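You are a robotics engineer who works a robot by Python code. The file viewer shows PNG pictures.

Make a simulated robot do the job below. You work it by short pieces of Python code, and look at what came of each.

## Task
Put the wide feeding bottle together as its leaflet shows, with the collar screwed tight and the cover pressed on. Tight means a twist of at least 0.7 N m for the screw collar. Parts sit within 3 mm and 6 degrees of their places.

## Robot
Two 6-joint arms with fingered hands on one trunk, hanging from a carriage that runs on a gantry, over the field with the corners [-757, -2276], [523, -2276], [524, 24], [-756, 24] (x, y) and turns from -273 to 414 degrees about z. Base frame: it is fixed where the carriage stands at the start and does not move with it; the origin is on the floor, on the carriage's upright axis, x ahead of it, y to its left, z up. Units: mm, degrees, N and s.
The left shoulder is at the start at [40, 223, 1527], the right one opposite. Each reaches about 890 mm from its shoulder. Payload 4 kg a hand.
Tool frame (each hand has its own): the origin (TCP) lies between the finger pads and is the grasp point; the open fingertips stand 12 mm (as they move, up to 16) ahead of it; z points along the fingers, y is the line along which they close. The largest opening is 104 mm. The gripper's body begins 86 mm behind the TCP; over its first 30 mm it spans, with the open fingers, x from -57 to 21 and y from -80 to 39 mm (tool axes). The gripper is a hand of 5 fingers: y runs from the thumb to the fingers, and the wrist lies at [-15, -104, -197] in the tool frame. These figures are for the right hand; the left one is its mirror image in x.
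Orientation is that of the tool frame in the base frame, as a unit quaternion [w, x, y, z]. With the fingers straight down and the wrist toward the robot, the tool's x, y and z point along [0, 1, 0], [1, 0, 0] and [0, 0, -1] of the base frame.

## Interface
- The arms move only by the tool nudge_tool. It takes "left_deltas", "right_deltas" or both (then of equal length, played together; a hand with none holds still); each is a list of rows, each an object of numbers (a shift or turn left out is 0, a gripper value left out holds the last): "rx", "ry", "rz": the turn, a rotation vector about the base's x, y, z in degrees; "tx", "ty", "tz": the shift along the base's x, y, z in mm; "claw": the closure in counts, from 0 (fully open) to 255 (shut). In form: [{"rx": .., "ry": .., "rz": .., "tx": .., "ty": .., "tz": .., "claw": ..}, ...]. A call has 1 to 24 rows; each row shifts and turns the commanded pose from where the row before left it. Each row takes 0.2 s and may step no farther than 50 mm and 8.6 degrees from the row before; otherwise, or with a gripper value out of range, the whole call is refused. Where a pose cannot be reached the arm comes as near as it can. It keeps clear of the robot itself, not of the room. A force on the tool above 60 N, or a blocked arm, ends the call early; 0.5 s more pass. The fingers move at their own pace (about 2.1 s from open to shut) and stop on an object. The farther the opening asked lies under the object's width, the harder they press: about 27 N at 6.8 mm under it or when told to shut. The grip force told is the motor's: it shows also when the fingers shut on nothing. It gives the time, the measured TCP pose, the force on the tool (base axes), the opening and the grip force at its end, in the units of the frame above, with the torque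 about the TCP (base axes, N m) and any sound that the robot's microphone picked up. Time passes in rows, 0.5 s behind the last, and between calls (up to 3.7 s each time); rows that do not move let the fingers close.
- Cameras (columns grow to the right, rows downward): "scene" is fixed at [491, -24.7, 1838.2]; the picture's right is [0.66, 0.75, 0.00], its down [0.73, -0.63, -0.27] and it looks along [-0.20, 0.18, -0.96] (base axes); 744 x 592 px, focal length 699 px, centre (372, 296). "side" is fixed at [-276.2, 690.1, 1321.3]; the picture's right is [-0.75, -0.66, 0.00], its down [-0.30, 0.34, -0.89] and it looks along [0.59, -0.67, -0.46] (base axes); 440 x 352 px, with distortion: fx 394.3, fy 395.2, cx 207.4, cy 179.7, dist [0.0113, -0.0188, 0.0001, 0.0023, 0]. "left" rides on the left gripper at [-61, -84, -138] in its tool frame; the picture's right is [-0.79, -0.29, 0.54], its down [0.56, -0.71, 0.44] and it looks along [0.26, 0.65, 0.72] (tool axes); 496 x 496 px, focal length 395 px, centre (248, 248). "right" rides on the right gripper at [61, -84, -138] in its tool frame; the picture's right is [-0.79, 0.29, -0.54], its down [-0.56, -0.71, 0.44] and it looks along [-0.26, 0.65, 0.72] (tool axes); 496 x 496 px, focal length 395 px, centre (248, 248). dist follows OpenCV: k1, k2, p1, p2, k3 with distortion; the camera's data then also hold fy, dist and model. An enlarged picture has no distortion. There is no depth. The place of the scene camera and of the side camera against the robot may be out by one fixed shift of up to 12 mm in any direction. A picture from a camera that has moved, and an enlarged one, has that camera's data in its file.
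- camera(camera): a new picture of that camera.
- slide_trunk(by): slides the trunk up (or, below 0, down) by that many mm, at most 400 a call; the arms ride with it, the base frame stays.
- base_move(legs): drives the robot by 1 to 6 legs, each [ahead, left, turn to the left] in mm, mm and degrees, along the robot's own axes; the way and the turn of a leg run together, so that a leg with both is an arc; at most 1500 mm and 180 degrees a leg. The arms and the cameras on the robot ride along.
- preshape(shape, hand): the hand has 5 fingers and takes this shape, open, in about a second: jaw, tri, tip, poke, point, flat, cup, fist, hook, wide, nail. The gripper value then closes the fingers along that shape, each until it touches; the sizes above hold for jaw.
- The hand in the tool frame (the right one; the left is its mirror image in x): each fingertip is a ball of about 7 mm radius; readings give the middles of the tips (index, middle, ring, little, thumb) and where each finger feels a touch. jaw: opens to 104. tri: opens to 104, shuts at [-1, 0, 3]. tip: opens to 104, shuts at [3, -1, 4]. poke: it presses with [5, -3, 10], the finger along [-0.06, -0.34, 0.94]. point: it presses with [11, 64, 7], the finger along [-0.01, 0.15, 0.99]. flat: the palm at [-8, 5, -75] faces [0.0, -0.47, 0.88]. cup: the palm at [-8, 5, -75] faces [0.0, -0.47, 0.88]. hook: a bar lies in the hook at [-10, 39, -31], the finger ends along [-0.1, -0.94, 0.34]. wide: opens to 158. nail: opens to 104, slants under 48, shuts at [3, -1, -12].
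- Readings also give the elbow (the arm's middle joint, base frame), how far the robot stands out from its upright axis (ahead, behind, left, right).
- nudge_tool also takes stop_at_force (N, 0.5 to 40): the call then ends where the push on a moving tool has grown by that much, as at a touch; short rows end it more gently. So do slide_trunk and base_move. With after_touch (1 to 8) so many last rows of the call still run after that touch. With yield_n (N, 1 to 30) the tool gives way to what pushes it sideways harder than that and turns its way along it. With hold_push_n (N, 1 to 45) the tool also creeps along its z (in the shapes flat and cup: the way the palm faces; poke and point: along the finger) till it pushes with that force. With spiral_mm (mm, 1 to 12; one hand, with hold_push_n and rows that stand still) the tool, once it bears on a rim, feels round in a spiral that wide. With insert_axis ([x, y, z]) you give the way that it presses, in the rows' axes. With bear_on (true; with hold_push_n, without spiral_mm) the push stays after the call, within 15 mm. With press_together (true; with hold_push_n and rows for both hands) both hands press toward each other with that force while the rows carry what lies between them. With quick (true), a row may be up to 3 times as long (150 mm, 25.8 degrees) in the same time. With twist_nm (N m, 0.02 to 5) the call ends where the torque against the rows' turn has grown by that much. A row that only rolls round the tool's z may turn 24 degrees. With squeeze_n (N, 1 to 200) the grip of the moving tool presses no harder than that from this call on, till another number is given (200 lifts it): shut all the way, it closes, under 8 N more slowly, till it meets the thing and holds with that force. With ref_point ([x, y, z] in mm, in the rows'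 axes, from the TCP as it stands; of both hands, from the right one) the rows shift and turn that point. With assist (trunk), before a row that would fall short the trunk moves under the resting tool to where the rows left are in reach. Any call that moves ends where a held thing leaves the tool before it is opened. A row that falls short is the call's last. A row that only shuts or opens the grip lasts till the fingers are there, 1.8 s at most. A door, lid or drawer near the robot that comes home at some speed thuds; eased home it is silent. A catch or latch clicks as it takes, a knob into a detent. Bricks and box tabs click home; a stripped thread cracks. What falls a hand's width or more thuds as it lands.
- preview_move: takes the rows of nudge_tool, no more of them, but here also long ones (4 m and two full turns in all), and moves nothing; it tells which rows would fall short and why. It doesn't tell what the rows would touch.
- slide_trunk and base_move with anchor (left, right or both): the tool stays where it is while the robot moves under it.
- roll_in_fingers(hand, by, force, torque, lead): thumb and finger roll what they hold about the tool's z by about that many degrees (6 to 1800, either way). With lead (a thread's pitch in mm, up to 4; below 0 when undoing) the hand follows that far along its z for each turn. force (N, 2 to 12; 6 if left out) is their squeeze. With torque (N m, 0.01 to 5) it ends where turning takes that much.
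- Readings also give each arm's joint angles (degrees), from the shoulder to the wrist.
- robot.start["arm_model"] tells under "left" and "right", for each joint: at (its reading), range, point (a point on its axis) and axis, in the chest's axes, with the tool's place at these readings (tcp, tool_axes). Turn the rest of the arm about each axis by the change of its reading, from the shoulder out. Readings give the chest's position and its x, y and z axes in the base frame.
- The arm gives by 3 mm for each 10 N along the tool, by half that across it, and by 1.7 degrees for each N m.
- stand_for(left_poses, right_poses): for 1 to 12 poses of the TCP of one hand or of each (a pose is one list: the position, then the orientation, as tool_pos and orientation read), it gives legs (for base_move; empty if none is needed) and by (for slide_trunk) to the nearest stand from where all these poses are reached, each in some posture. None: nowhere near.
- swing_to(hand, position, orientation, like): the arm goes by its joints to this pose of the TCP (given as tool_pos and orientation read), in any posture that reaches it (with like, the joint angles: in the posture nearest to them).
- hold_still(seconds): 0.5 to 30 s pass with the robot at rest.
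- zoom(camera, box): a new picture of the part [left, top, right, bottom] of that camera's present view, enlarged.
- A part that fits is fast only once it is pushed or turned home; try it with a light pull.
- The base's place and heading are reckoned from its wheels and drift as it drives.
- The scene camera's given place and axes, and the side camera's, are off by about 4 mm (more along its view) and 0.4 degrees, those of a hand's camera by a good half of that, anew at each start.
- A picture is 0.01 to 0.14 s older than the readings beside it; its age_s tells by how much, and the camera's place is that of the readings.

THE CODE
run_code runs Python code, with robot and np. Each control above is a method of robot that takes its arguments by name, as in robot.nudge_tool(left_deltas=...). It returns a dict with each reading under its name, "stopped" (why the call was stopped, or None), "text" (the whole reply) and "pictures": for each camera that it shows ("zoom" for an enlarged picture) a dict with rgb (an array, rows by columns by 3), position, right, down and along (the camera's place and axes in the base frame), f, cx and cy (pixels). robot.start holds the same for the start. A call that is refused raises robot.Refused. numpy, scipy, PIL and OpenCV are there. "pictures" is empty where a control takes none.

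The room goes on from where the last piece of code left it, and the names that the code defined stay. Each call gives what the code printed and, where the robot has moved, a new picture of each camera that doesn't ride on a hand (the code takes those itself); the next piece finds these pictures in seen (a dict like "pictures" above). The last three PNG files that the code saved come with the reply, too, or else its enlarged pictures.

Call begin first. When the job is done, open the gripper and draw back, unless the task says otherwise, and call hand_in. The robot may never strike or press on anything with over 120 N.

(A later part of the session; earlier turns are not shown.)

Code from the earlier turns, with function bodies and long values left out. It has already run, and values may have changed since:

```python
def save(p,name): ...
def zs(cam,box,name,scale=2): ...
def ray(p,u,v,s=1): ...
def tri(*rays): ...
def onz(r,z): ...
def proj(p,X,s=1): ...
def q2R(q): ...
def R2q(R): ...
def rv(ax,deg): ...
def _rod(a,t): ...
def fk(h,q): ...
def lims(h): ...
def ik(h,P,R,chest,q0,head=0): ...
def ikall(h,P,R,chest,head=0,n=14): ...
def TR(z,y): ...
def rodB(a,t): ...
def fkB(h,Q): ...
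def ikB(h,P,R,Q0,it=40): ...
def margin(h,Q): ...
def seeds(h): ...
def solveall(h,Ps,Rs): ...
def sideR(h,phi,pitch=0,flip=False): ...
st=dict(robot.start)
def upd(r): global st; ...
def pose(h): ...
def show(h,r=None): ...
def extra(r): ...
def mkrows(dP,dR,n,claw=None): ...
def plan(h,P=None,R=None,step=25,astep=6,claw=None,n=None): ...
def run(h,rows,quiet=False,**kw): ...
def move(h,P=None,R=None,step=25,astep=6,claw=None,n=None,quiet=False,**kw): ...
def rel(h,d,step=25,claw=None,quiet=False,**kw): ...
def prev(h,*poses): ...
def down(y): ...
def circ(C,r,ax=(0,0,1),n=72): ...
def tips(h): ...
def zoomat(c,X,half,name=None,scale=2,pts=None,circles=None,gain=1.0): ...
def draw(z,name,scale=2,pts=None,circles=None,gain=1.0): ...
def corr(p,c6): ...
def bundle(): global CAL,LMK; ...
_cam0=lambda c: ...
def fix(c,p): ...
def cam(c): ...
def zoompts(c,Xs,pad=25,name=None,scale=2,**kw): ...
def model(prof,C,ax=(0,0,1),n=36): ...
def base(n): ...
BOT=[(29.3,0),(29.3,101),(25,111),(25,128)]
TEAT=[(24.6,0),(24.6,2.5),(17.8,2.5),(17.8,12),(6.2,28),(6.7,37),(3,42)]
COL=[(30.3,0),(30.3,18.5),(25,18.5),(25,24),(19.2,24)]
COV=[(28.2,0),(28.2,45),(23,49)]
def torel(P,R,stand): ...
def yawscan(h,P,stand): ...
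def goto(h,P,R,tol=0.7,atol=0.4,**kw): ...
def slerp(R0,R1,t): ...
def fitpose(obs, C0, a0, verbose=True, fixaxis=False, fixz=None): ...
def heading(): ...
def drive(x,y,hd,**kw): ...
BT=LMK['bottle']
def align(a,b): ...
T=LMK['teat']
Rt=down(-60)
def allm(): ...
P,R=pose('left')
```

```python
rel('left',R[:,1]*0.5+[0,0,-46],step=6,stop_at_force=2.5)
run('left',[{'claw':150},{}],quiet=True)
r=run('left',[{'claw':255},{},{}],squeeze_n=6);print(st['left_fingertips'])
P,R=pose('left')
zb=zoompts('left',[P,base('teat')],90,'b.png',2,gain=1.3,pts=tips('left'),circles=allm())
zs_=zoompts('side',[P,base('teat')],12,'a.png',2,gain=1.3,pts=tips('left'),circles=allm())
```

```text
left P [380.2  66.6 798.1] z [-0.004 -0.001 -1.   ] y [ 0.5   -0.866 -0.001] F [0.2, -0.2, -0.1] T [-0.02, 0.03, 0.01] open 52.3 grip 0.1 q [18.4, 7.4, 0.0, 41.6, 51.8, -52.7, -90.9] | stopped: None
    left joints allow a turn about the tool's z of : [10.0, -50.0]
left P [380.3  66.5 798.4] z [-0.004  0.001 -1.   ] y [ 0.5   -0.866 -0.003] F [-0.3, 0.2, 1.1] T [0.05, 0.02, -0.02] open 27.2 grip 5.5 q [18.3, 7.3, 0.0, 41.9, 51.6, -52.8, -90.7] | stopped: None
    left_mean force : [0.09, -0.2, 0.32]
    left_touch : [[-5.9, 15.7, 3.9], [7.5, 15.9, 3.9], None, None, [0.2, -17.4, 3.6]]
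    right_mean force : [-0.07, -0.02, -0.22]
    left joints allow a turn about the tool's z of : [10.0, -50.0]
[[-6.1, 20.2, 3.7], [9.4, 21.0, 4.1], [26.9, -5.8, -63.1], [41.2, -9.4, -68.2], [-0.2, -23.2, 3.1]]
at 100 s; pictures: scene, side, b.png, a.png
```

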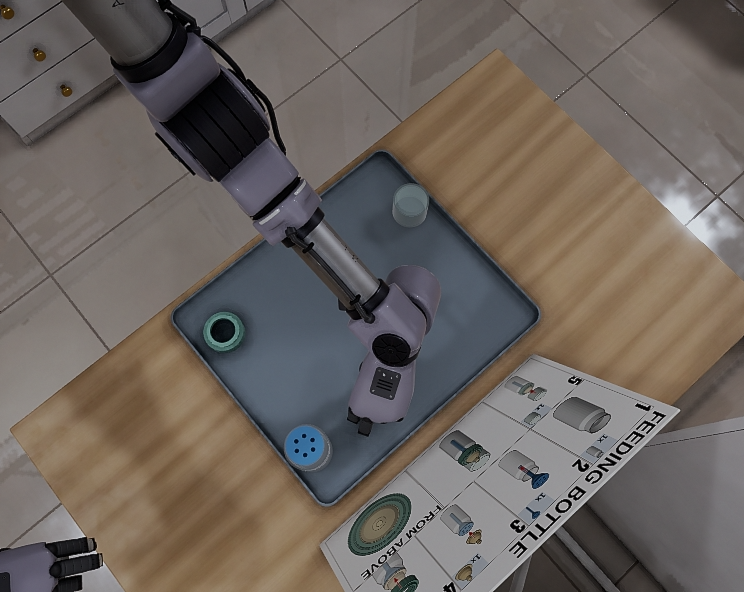

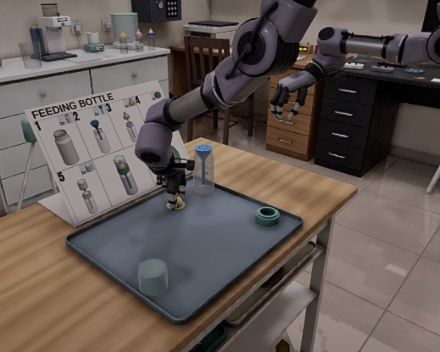

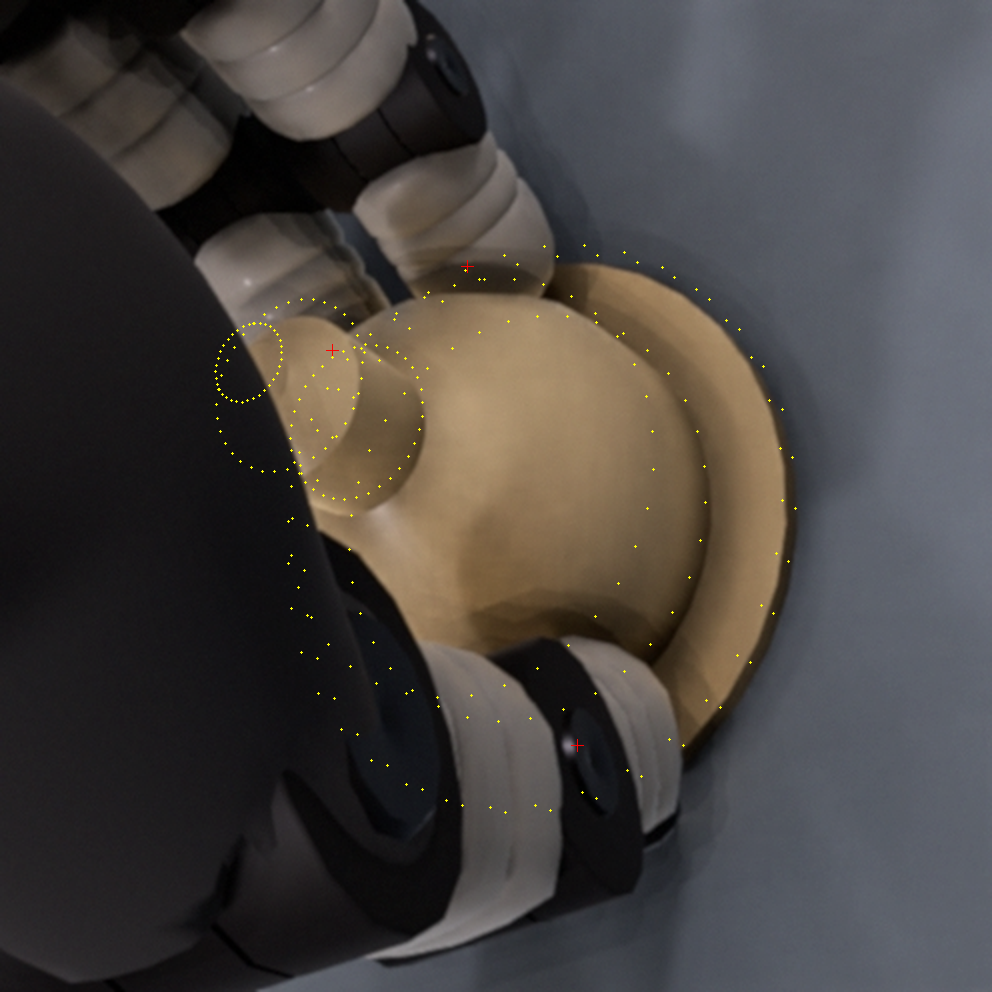

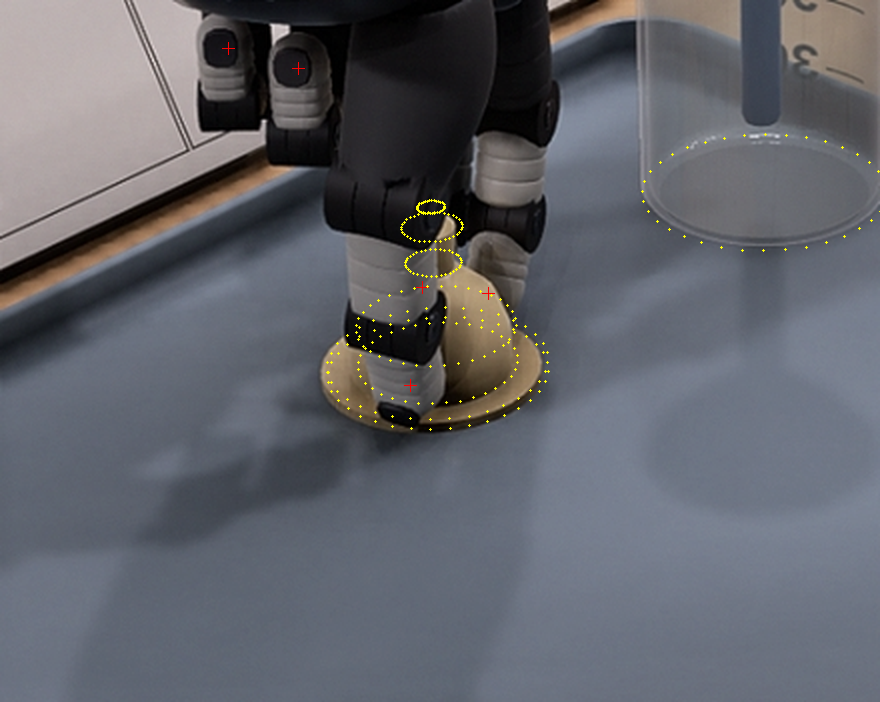

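```python
rel('left',[0,0,24],step=6)
if st['left_opening']>24:
    rel('left',[0,0,135],step=15,quiet=True)
    move('left',[BT[0],BT[1],957],Rt,step=15,quiet=True)
    goto('left',np.array([BT[0],BT[1],940]),Rt,step=6)
P,R=pose('left');M=model(TEAT,P+[0,0,-14])+[circ([BT[0],BT[1],914.7],24.6)]
zs_=zoompts('side',[P,BT],12,'a.png',2,gain=1.3,circles=M)
zc=zoompts('right',[P,BT],42,'c.png',2,gain=1.2,circles=M)
zb=zoompts('left',[P,BT],90,'b.png',2,gain=1.2,circles=M)
```

```text
left P [380.5  64.7 823.3] z [-0.004  0.001 -1.   ] y [ 0.5   -0.866 -0.003] F [0.5, -0.6, -0.2] T [0.03, 0.0, 0.01] open 27.2 grip 5.9 q [13.2, 7.5, 0.0, 54.4, 48.0, -57.4, -83.4] | stopped: None
    left_touch : [[-7.0, 15.0, 4.2], [8.1, 16.1, 3.9], None, None, [-0.4, -19.1, 3.8]]
    left joints allow a turn about the tool's z of : [20.0, -60.0]
left P [384.1 -45.1 939.4] z [-0.004 -0.001 -1.   ] y [ 0.499 -0.867 -0.001] F [-0.2, 0.4, -0.3] T [-0.02, 0.0, 0.01] open 27.4 grip 6.4 q [4.2, -6.7, 0.0, 88.2, 25.9, -74.5, -63.3] | stopped: None
    left_touch : [[-6.2, 16.2, 4.4], [8.2, 16.3, 4.5], None, None, [-0.2, -18.3, 4.1]]
    left joints allow a turn about the tool's z of : [120.0, -20.0]
at 108 s; pictures: scene, side, a.png, c.png, b.png
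```

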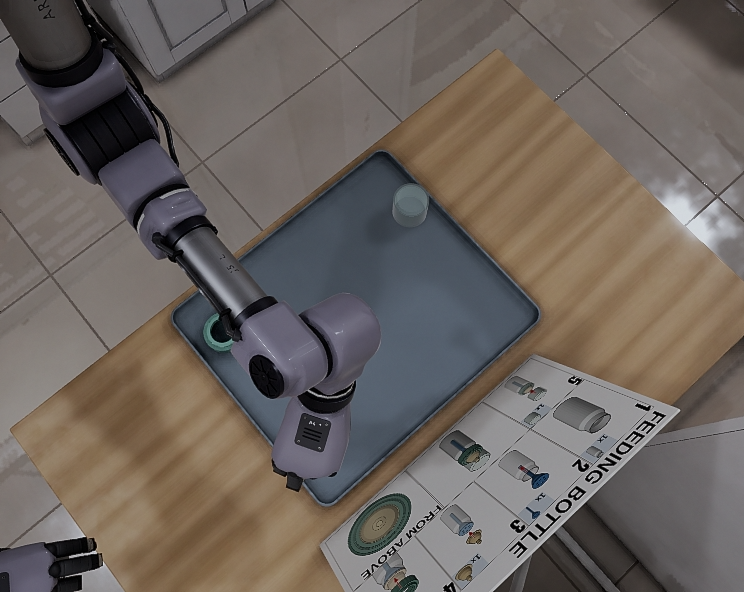

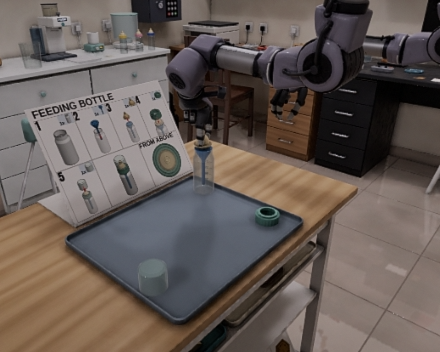

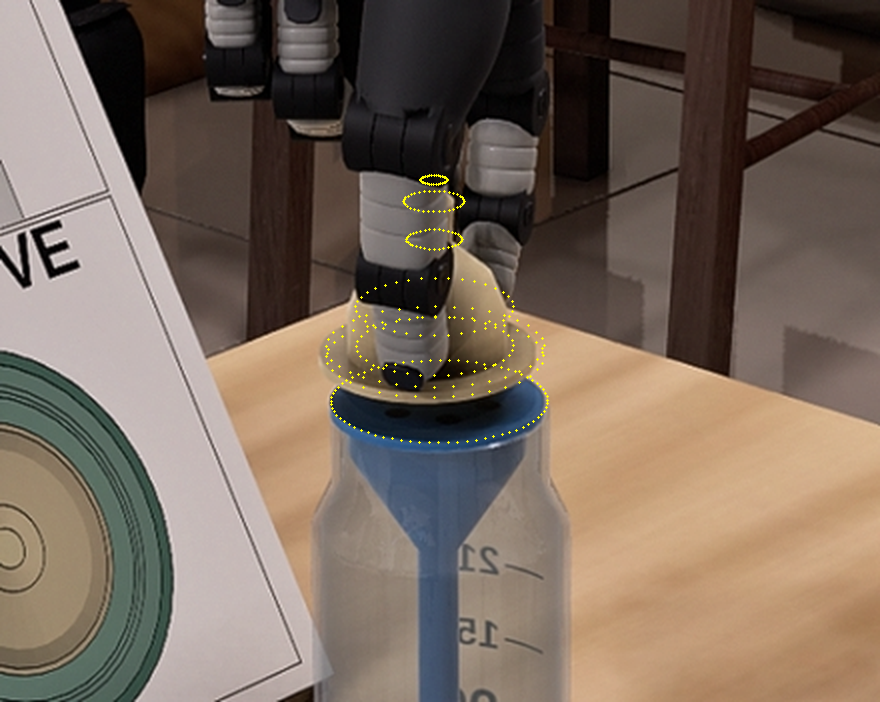

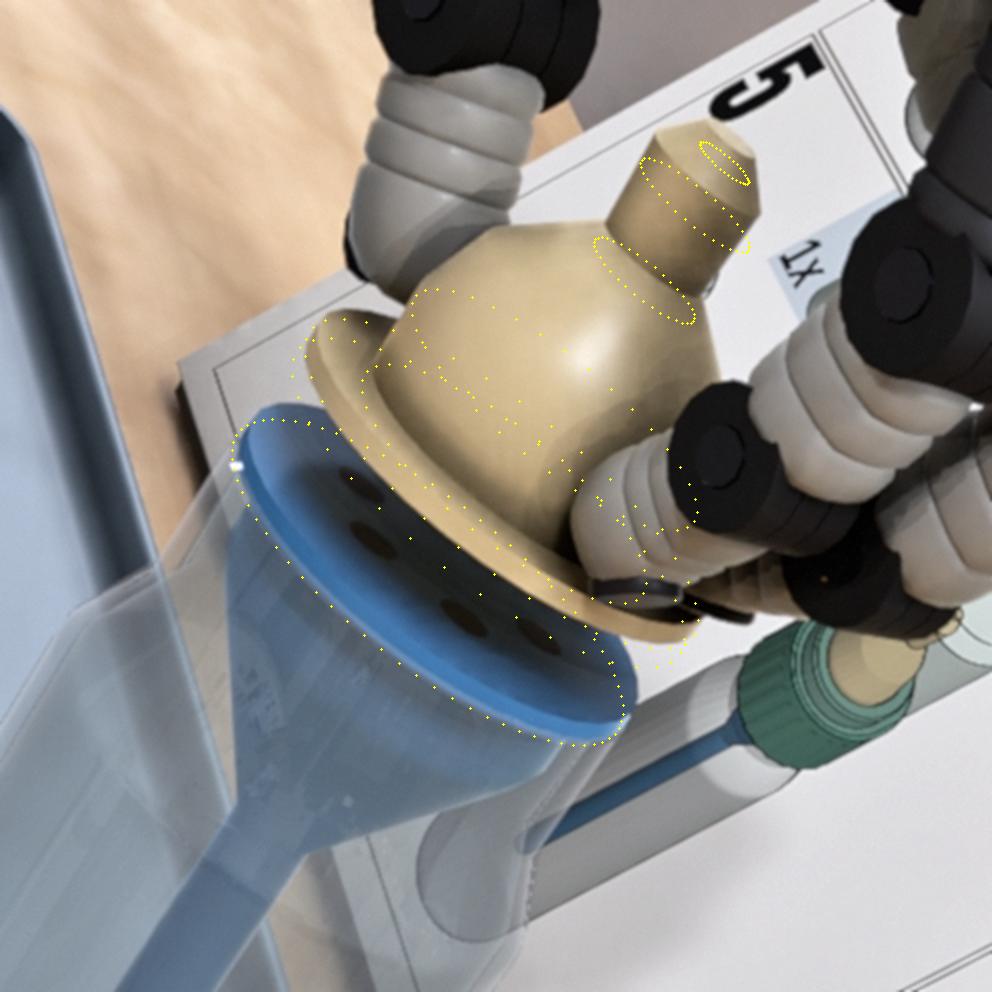

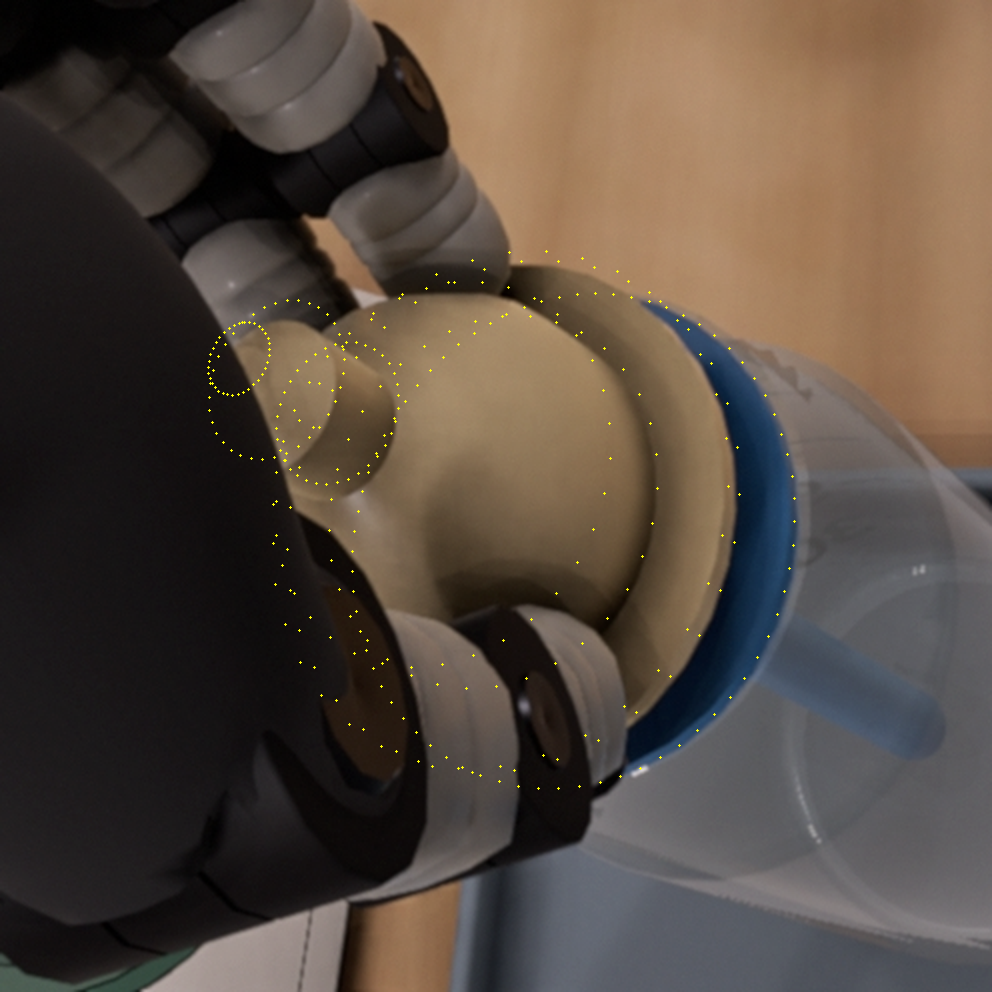

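```python
rel('left',[-1.4,-1.6,-7],step=3)
P,R=pose('left')
zs_=zoompts('side',[P,BT],12,'a.png',3,gain=1.3)
zc=zoompts('right',[P,BT],36,'c.png',2,gain=1.2)
```

```text
left P [383.9 -46.  934.8] z [-0.004 -0.001 -1.   ] y [ 0.499 -0.867 -0.001] F [0.0, -0.1, -0.4] T [-0.02, 0.0, 0.0] open 27.4 grip 5.9 q [4.2, -6.7, 0.0, 87.0, 26.0, -73.4, -63.8] | stopped: None
    left_touch : [[-5.3, 16.2, 4.1], [8.7, 16.0, 3.9], None, None, [0.4, -17.8, 4.2]]
    left joints allow a turn about the tool's z of : [120.0, -20.0]
at 109 s; pictures: scene, side, a.png, c.png
```

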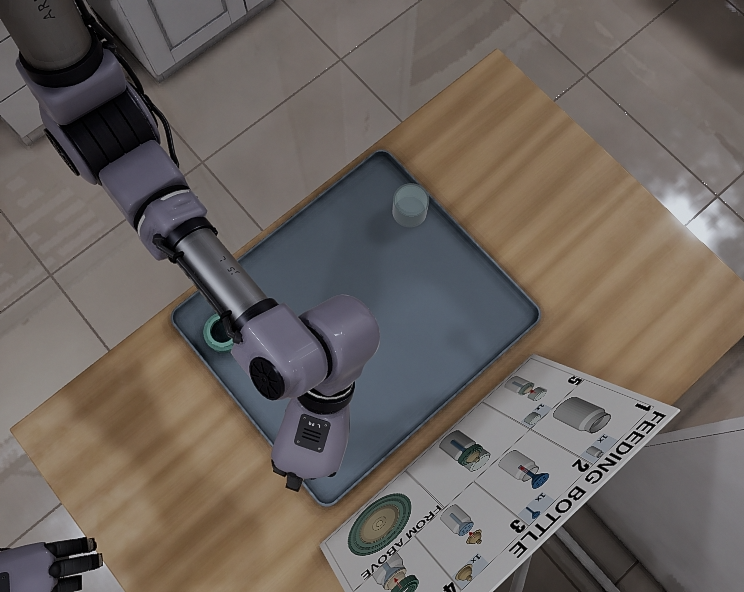

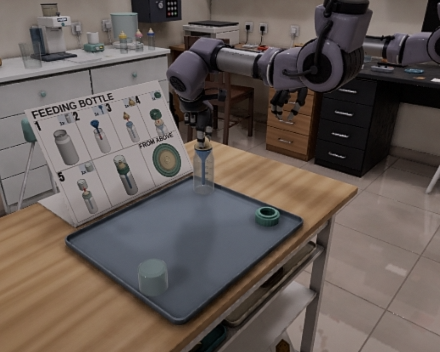

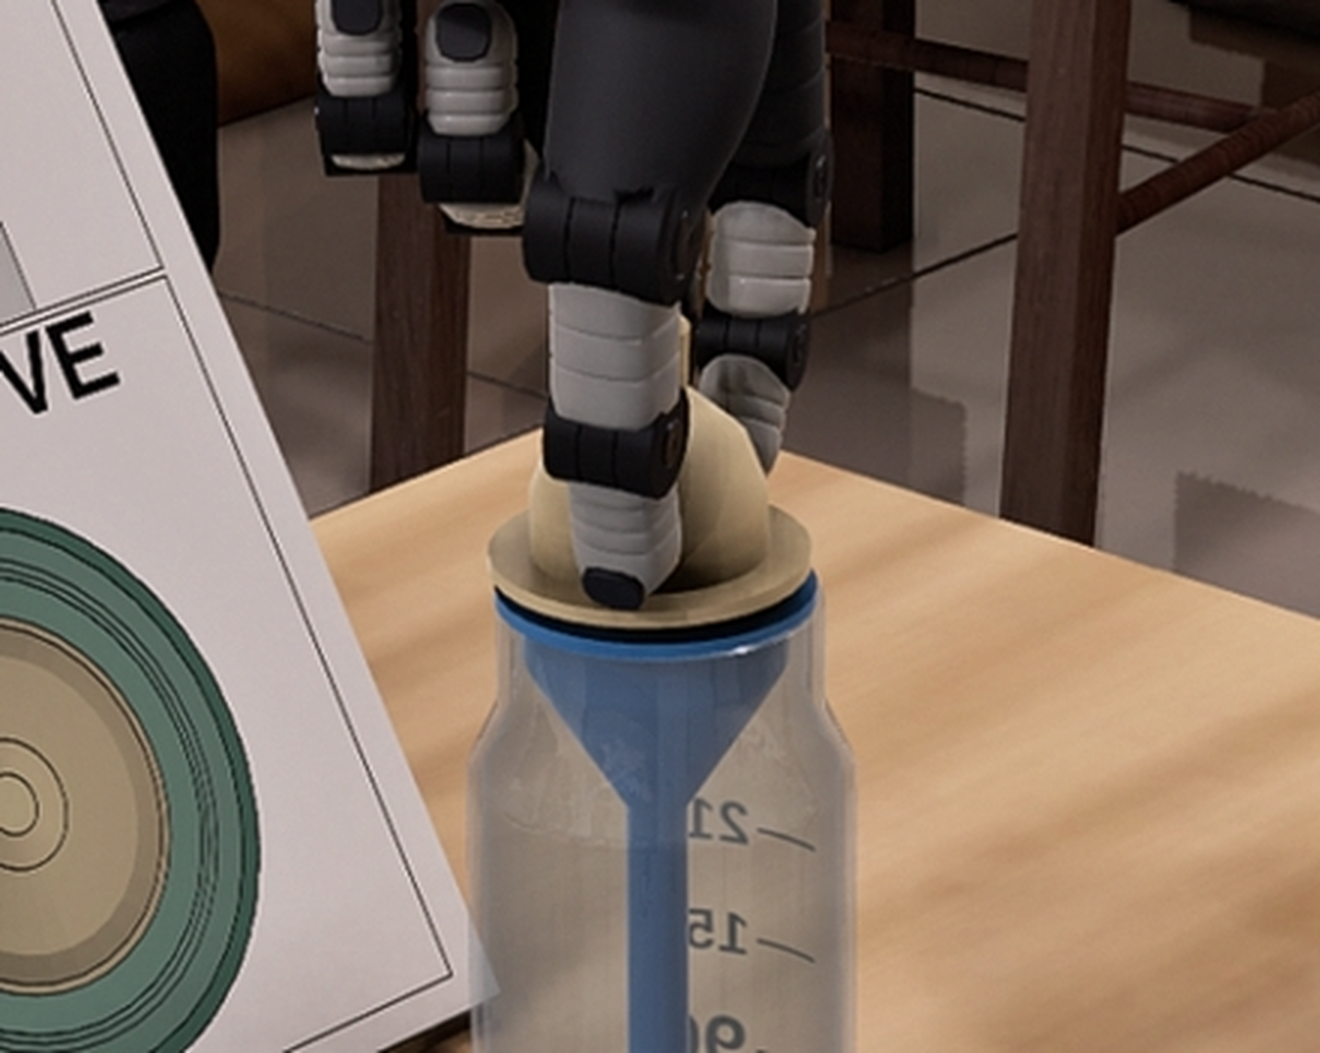

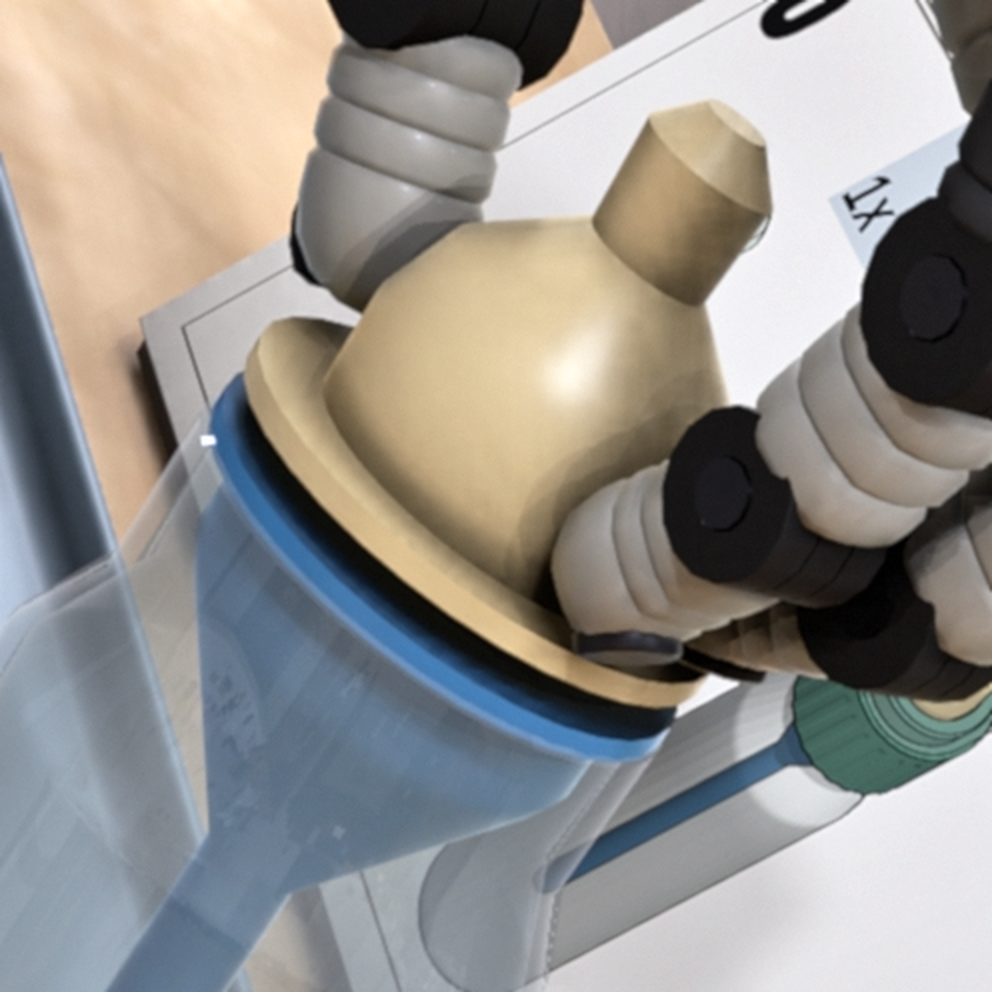

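```python
rel('left',[-0.8,-1.1,0],quiet=True)
r=rel('left',[0,0,-7],step=0.7,stop_at_force=1.5)
P,R=pose('left')
zs_=zoompts('side',[P,BT],12,'a.png',3,gain=1.3)
zc=zoompts('right',[P,BT],36,'c.png',2,gain=1.2)
```

```text
left P [381.7 -46.6 930.4] z [-0.004  0.001 -1.   ] y [ 0.499 -0.867 -0.003] F [0.8, 0.5, 0.8] T [0.01, 0.0, 0.06] open 27.7 grip 6.1 q [4.1, -6.9, 0.0, 86.4, 25.9, -72.8, -64.1] | stopped: stopped in row 7 (left hand): the force on the tool changed by as much as was asked; the commanded pose now lies on the row's line, as far along as the tool got
    left_touch : [[-6.3, 15.8, 3.5], [8.3, 15.8, 4.4], None, None, [0.9, -17.8, 3.8]]
    left joints allow a turn about the tool's z of : [130.0, -20.0]
    stopped in row 7 (left hand) : the force on the tool changed by as much as was asked; the commanded pose now lies on the row's line, as far along as the tool got
at 112 s; pictures: scene, side, a.png, c.png
```

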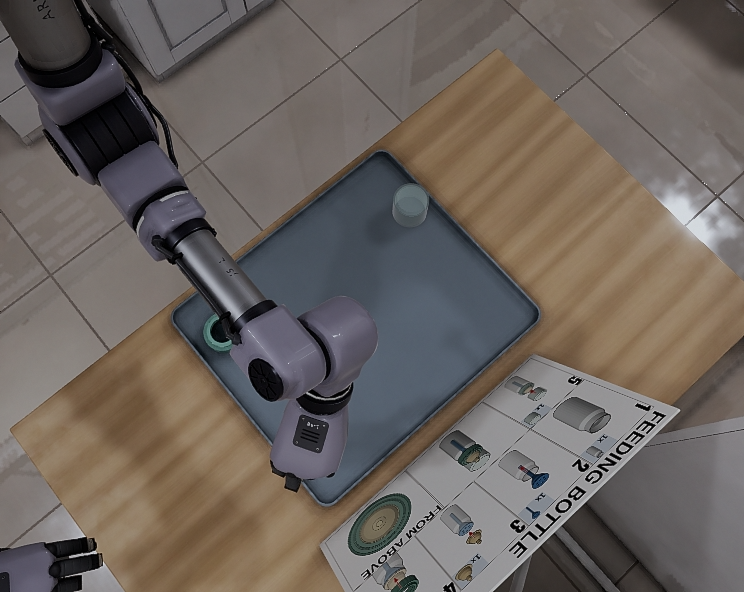

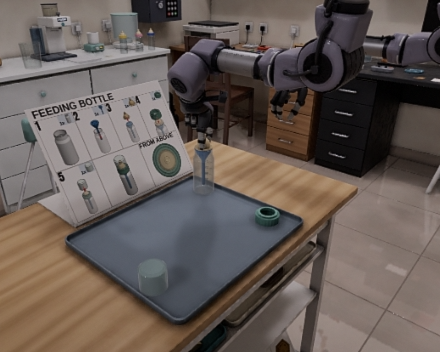

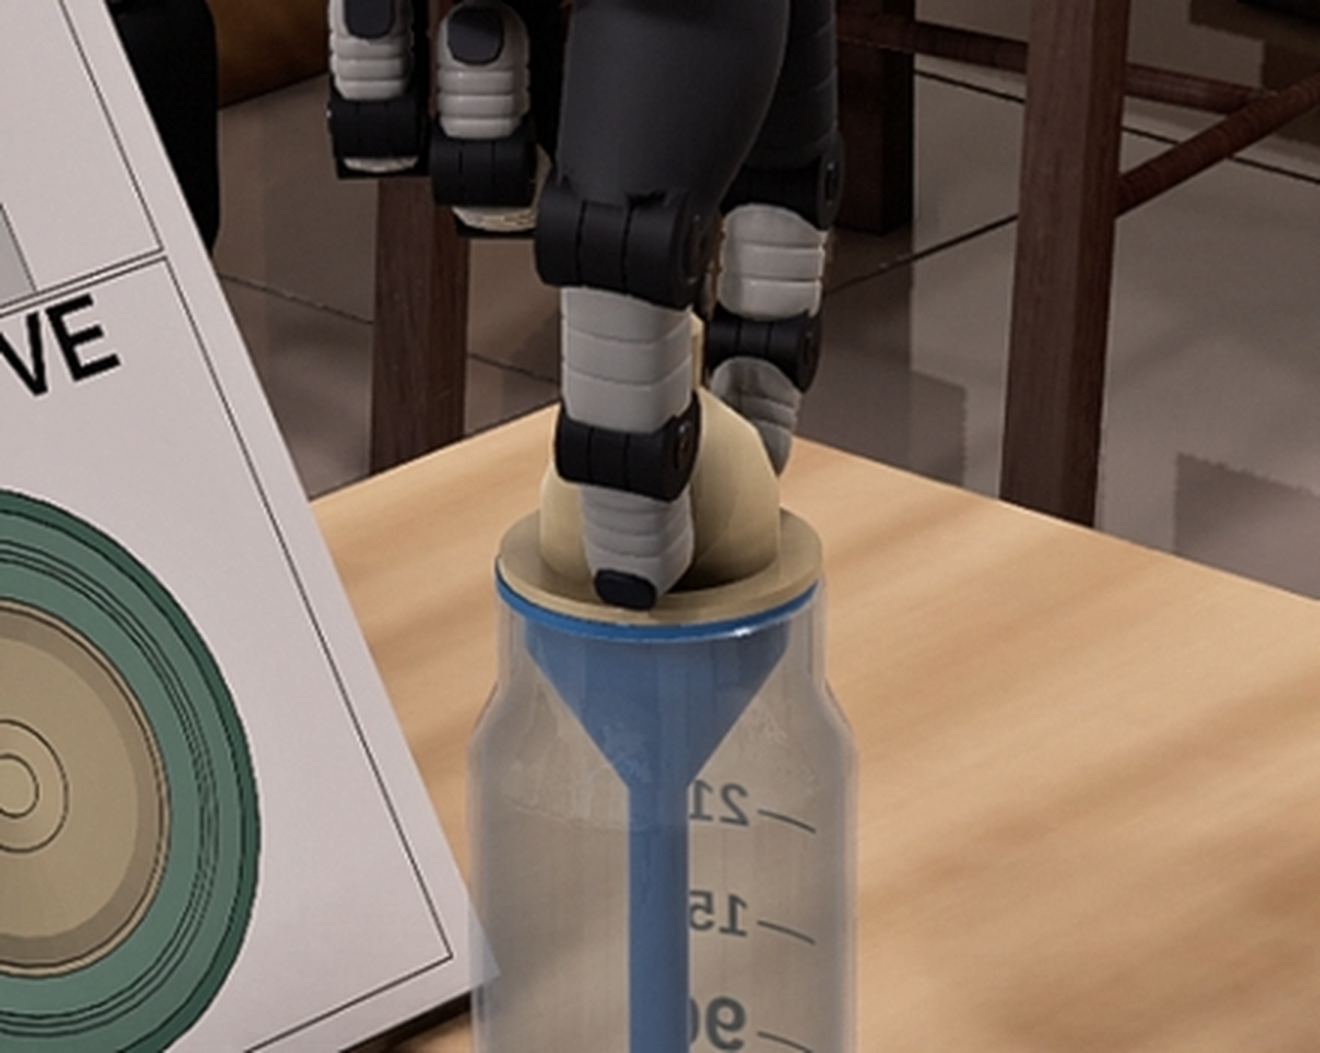

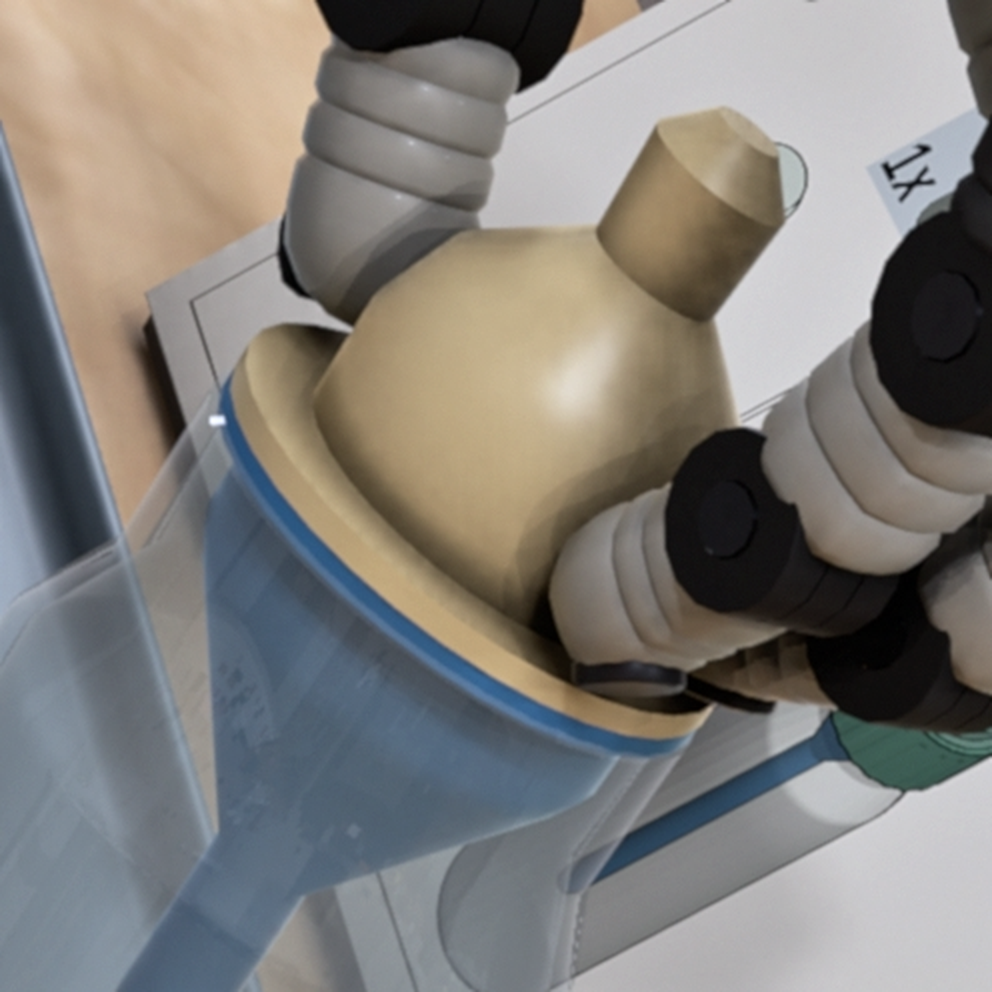

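```python
run('left',[{'claw':165},{},{'claw':130},{}],quiet=True)
rel('left',[0,0,55],step=10,quiet=True)
CL=LMK['collar']
prev('left',([300,60,985],down(-60)),([CL[0]+30,CL[1]+20,900],down(-60)),([CL[0],CL[1],797],down(-60)))
move('left',[300,90,985],down(-60),claw=40)
M=model(TEAT,[BT[0],BT[1],914.7])+[circ(BT,25)]
za=zoompts('scene',[BT],30,'a.png',1.5,gain=1.3,circles=M)
zs_=zoompts('side',[BT],12,'b.png',2,gain=1.3,circles=M)
zc=zoompts('scene',[base('collar')],30,'c.png',1.5,gain=1.3,circles=allm())
```

```text
every row is in reach
left fingertips at the last pose, as now bent (base frame): [[170.0, -65.0, 793.0], [185.0, -56.0, 793.0], [179.0, -14.0, 853.0], [192.0, -3.0, 859.0], [143.0, -4.0, 794.0]]
left P [300.8  89.9 985.4] z [ 0.001 -0.004 -1.   ] y [ 0.499 -0.867  0.004] F [-0.5, 0.3, 0.4] T [0.03, -0.03, 0.01] open 89.9 grip 0.1 q [-12.3, 19.8, 0.0, 110.6, 49.5, -74.6, -55.1] | stopped: None
    left joints allow a turn about the tool's z of : [60.0, -80.0]
at 118 s; pictures: scene, side, a.png, b.png, c.png
```

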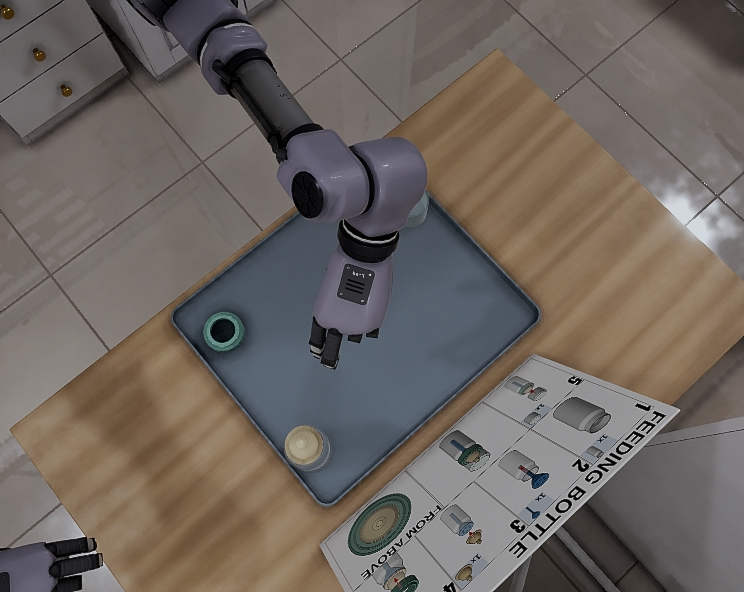

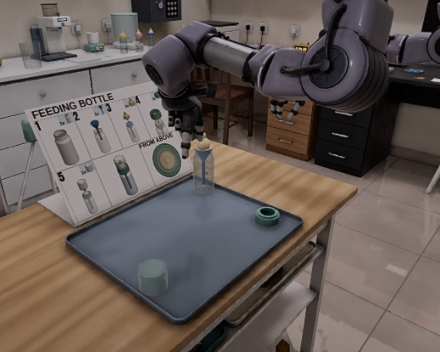

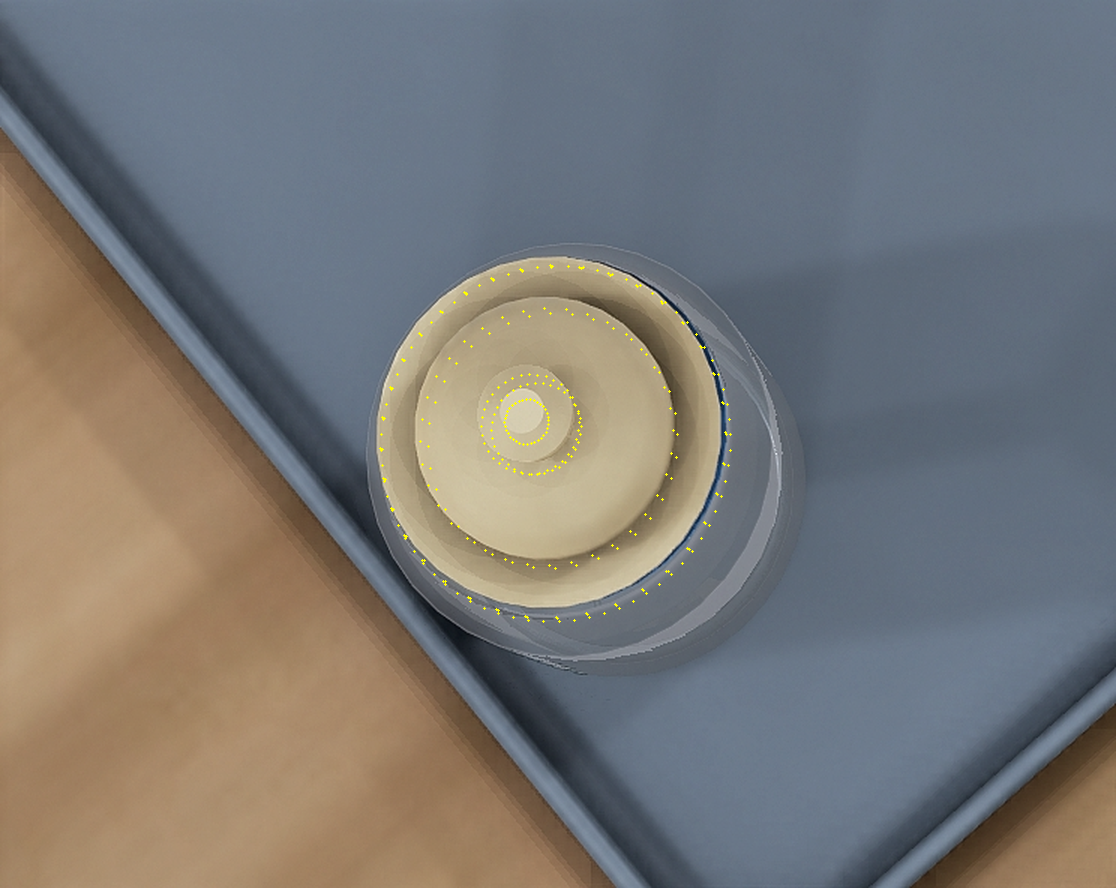

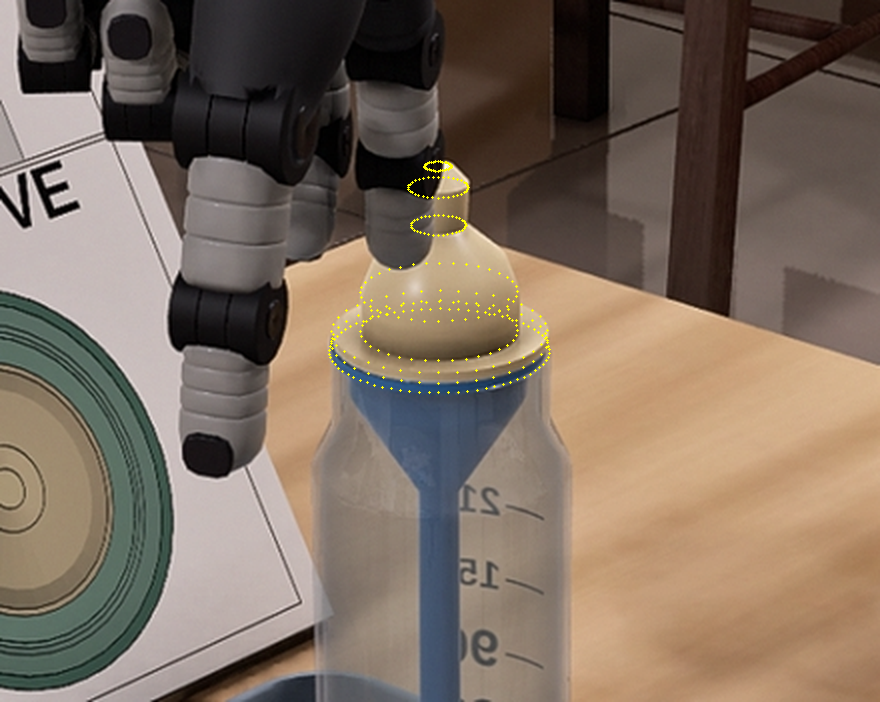

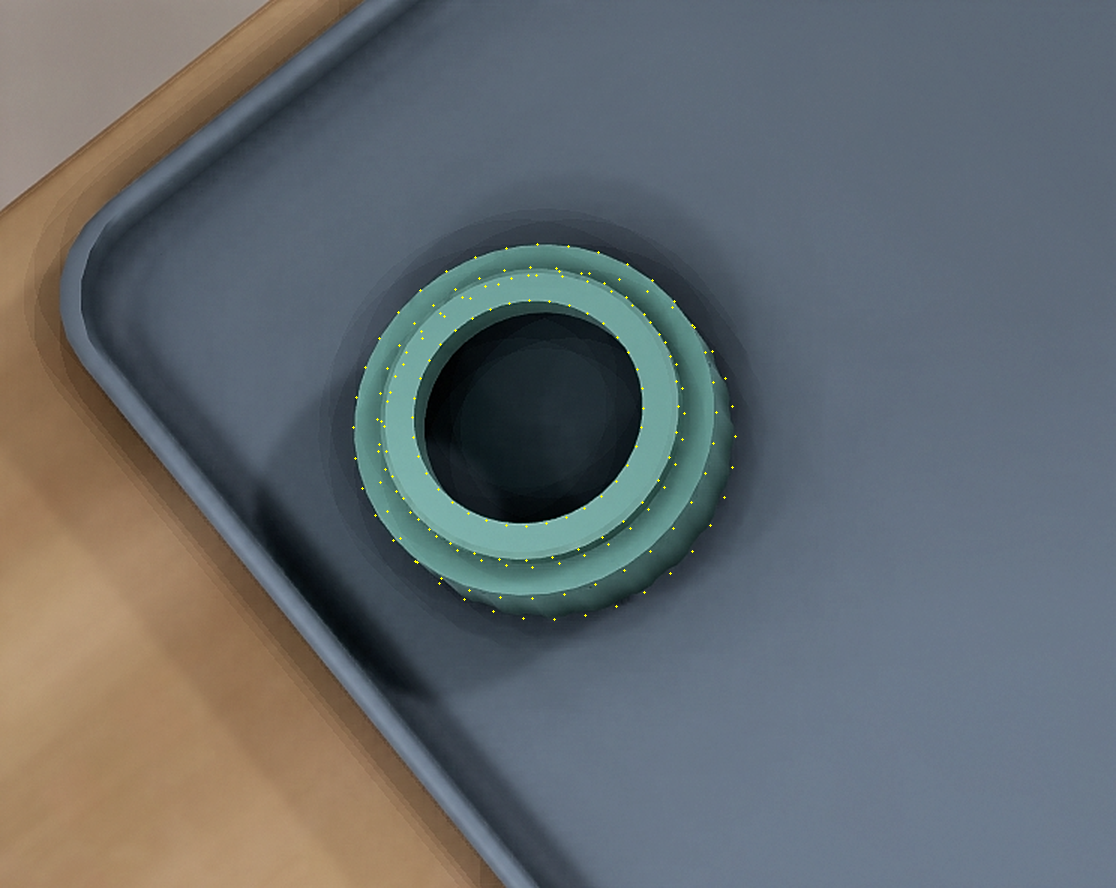

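```python
phis=np.arange(60,136,15);ys=np.arange(-15,-181,-15)
for sd in [(-60,-175,0,1440),(-60,-150,0,1440),(-60,-150,0,1480),(-100,-150,0,1440),(-100,-130,0,1440),(-100,-130,0,1400),(-140,-130,0,1400),(-140,-150,0,1400)]:
    pr=[torel([383,-45,914],down(y),sd) for y in ys]
    o=solveall('left',np.array([p for p,_ in pr]),np.array([r for _,r in pr]))
    print(sd,'L',[(int(y),int(q[0]),int(q[1]),int(margin('left',q))) for y,x in zip(ys,o) for q in x if q[4]<0])
    for pitch in [10,20]:
        pr=[torel([383,-45,853],sideR('right',p,pitch),sd) for p in phis]
        o=solveall('right',np.array([p for p,_ in pr]),np.array([r for _,r in pr]))
        print('    R',pitch,[(int(p),int(q[0]),int(q[1]),int(q[2])) for p,x in zip(phis,o) for q in x if q[4]<0])
print(robot.stand_for(left_poses=[[383,-45,914]+R2q(down(y)) for y in (-50,-90,-130)],right_poses=[[383,-45,853]+R2q(sideR('right',100,12))])['text'])
```

```text
(-60, -175, 0, 1440) L [(-15, -5, -21, 1), (-30, -3, -16, 6), (-45, 0, -12, 10), (-60, 3, -8, 14), (-75, 7, -6, 16), (-90, 12, -5, 15), (-105, 16, -6, 7), (-120, 21, -7, 1)]
    R 10 [(60, 3, -17, 38), (75, 5, -15, 47), (90, 13, -12, 39)]
    R 20 [(60, -4, -21, 60), (75, -1, -21, 64), (90, 5, -17, 58), (105, 16, -14, 44)]
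(-60, -150, 0, 1440) L [(-30, -3, -21, 1), (-45, 0, -16, 6), (-60, 3, -12, 10), (-75, 7, -10, 12), (-90, 12, -9, 13), (-105, 16, -9, 8), (-120, 21, -11, 2)]
    R 10 [(60, 0, -15, 46), (75, 2, -13, 52), (90, 11, -11, 44)]
    R 20 [(60, -6, -20, 66), (75, -3, -19, 67), (90, 4, -15, 61), (105, 15, -12, 48)]
(-60, -150, 0, 1480) L [(-15, -5, -22, 0), (-30, -3, -18, 4), (-45, 0, -14, 8), (-60, 3, -11, 11), (-75, 7, -9, 13), (-90, 12, -8, 14), (-105, 17, -8, 14), (-120, 22, -10, 10), (-135, 27, -11, 6), (-150, 31, -13, 4), (-165, 34, -16, 4), (-180, 36, -18, 4)]
    R 10 []
    R 20 [(60, 4, -15, 39), (75, 5, -14, 47), (90, 14, -11, 38)]
(-100, -150, 0, 1440) L [(-30, 3, -18, 4), (-45, 6, -14, 8), (-60, 10, -11, 11), (-75, 14, -9, 13), (-90, 19, -8, 14), (-105, 24, -8, 12), (-120, 29, -9, 7), (-135, 34, -11, 4), (-150, 39, -13, 3), (-165, 43, -15, 3), (-180, 46, -17, 5)]
    R 10 [(60, 10, -14, 31), (75, 13, -12, 37)]
    R 20 [(60, 0, -18, 58), (75, 4, -17, 59), (90, 12, -13, 50)]
(-100, -130, 0, 1440) L [(-30, 3, -21, 1), (-45, 6, -17, 5), (-60, 10, -14, 8), (-75, 14, -12, 10), (-90, 19, -11, 11), (-105, 24, -11, 11), (-120, 29, -11, 8), (-135, 35, -13, 5), (-150, 40, -15, 4), (-165, 45, -17, 5), (-180, 49, -19, 3)]
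    R 10 [(60, 7, -12, 39), (75, 10, -10, 42)]
    R 20 [(60, 0, -17, 62), (75, 3, -16, 61), (90, 11, -12, 53), (105, 30, -8, 23)]
(-100, -130, 0, 1400) L [(-45, 7, -19, 3), (-60, 10, -15, 7), (-75, 15, -13, 9), (-90, 19, -12, 10), (-105, 24, -11, 6), (-120, 29, -12, 1)]
    R 10 [(60, -2, -16, 65), (75, 1, -14, 65), (90, 10, -11, 57), (105, 25, -7, 34)]
    R 20 [(75, -1, -20, 75), (90, 5, -15, 68), (105, 16, -11, 55)]
(-140, -130, 0, 1400) L [(-30, 10, -21, 1), (-45, 13, -17, 5), (-60, 17, -13, 9), (-75, 21, -11, 11), (-90, 26, -10, 12), (-105, 32, -10, 11), (-120, 38, -11, 7), (-135, 44, -12, 5), (-150, 52, -14, 7)]
    R 10 [(60, 5, -15, 55), (75, 10, -12, 55), (90, 21, -9, 40)]
    R 20 [(75, 5, -18, 66), (90, 14, -13, 58), (105, 29, -9, 35)]
(-140, -150, 0, 1400) L [(-15, 8, -22, 0), (-30, 10, -18, 4), (-45, 13, -14, 8), (-60, 17, -11, 11), (-75, 21, -8, 14), (-90, 26, -8, 14), (-105, 32, -8, 10), (-120, 37, -9, 6), (-135, 43, -10, 4), (-150, 50, -12, 5)]
    R 10 [(60, 7, -16, 50), (75, 11, -14, 51), (90, 23, -10, 36)]
    R 20 [(75, 6, -20, 64), (90, 15, -15, 55), (105, 31, -11, 30)]
legs: None
by: None
at 118 s; pictures: scene, side
```

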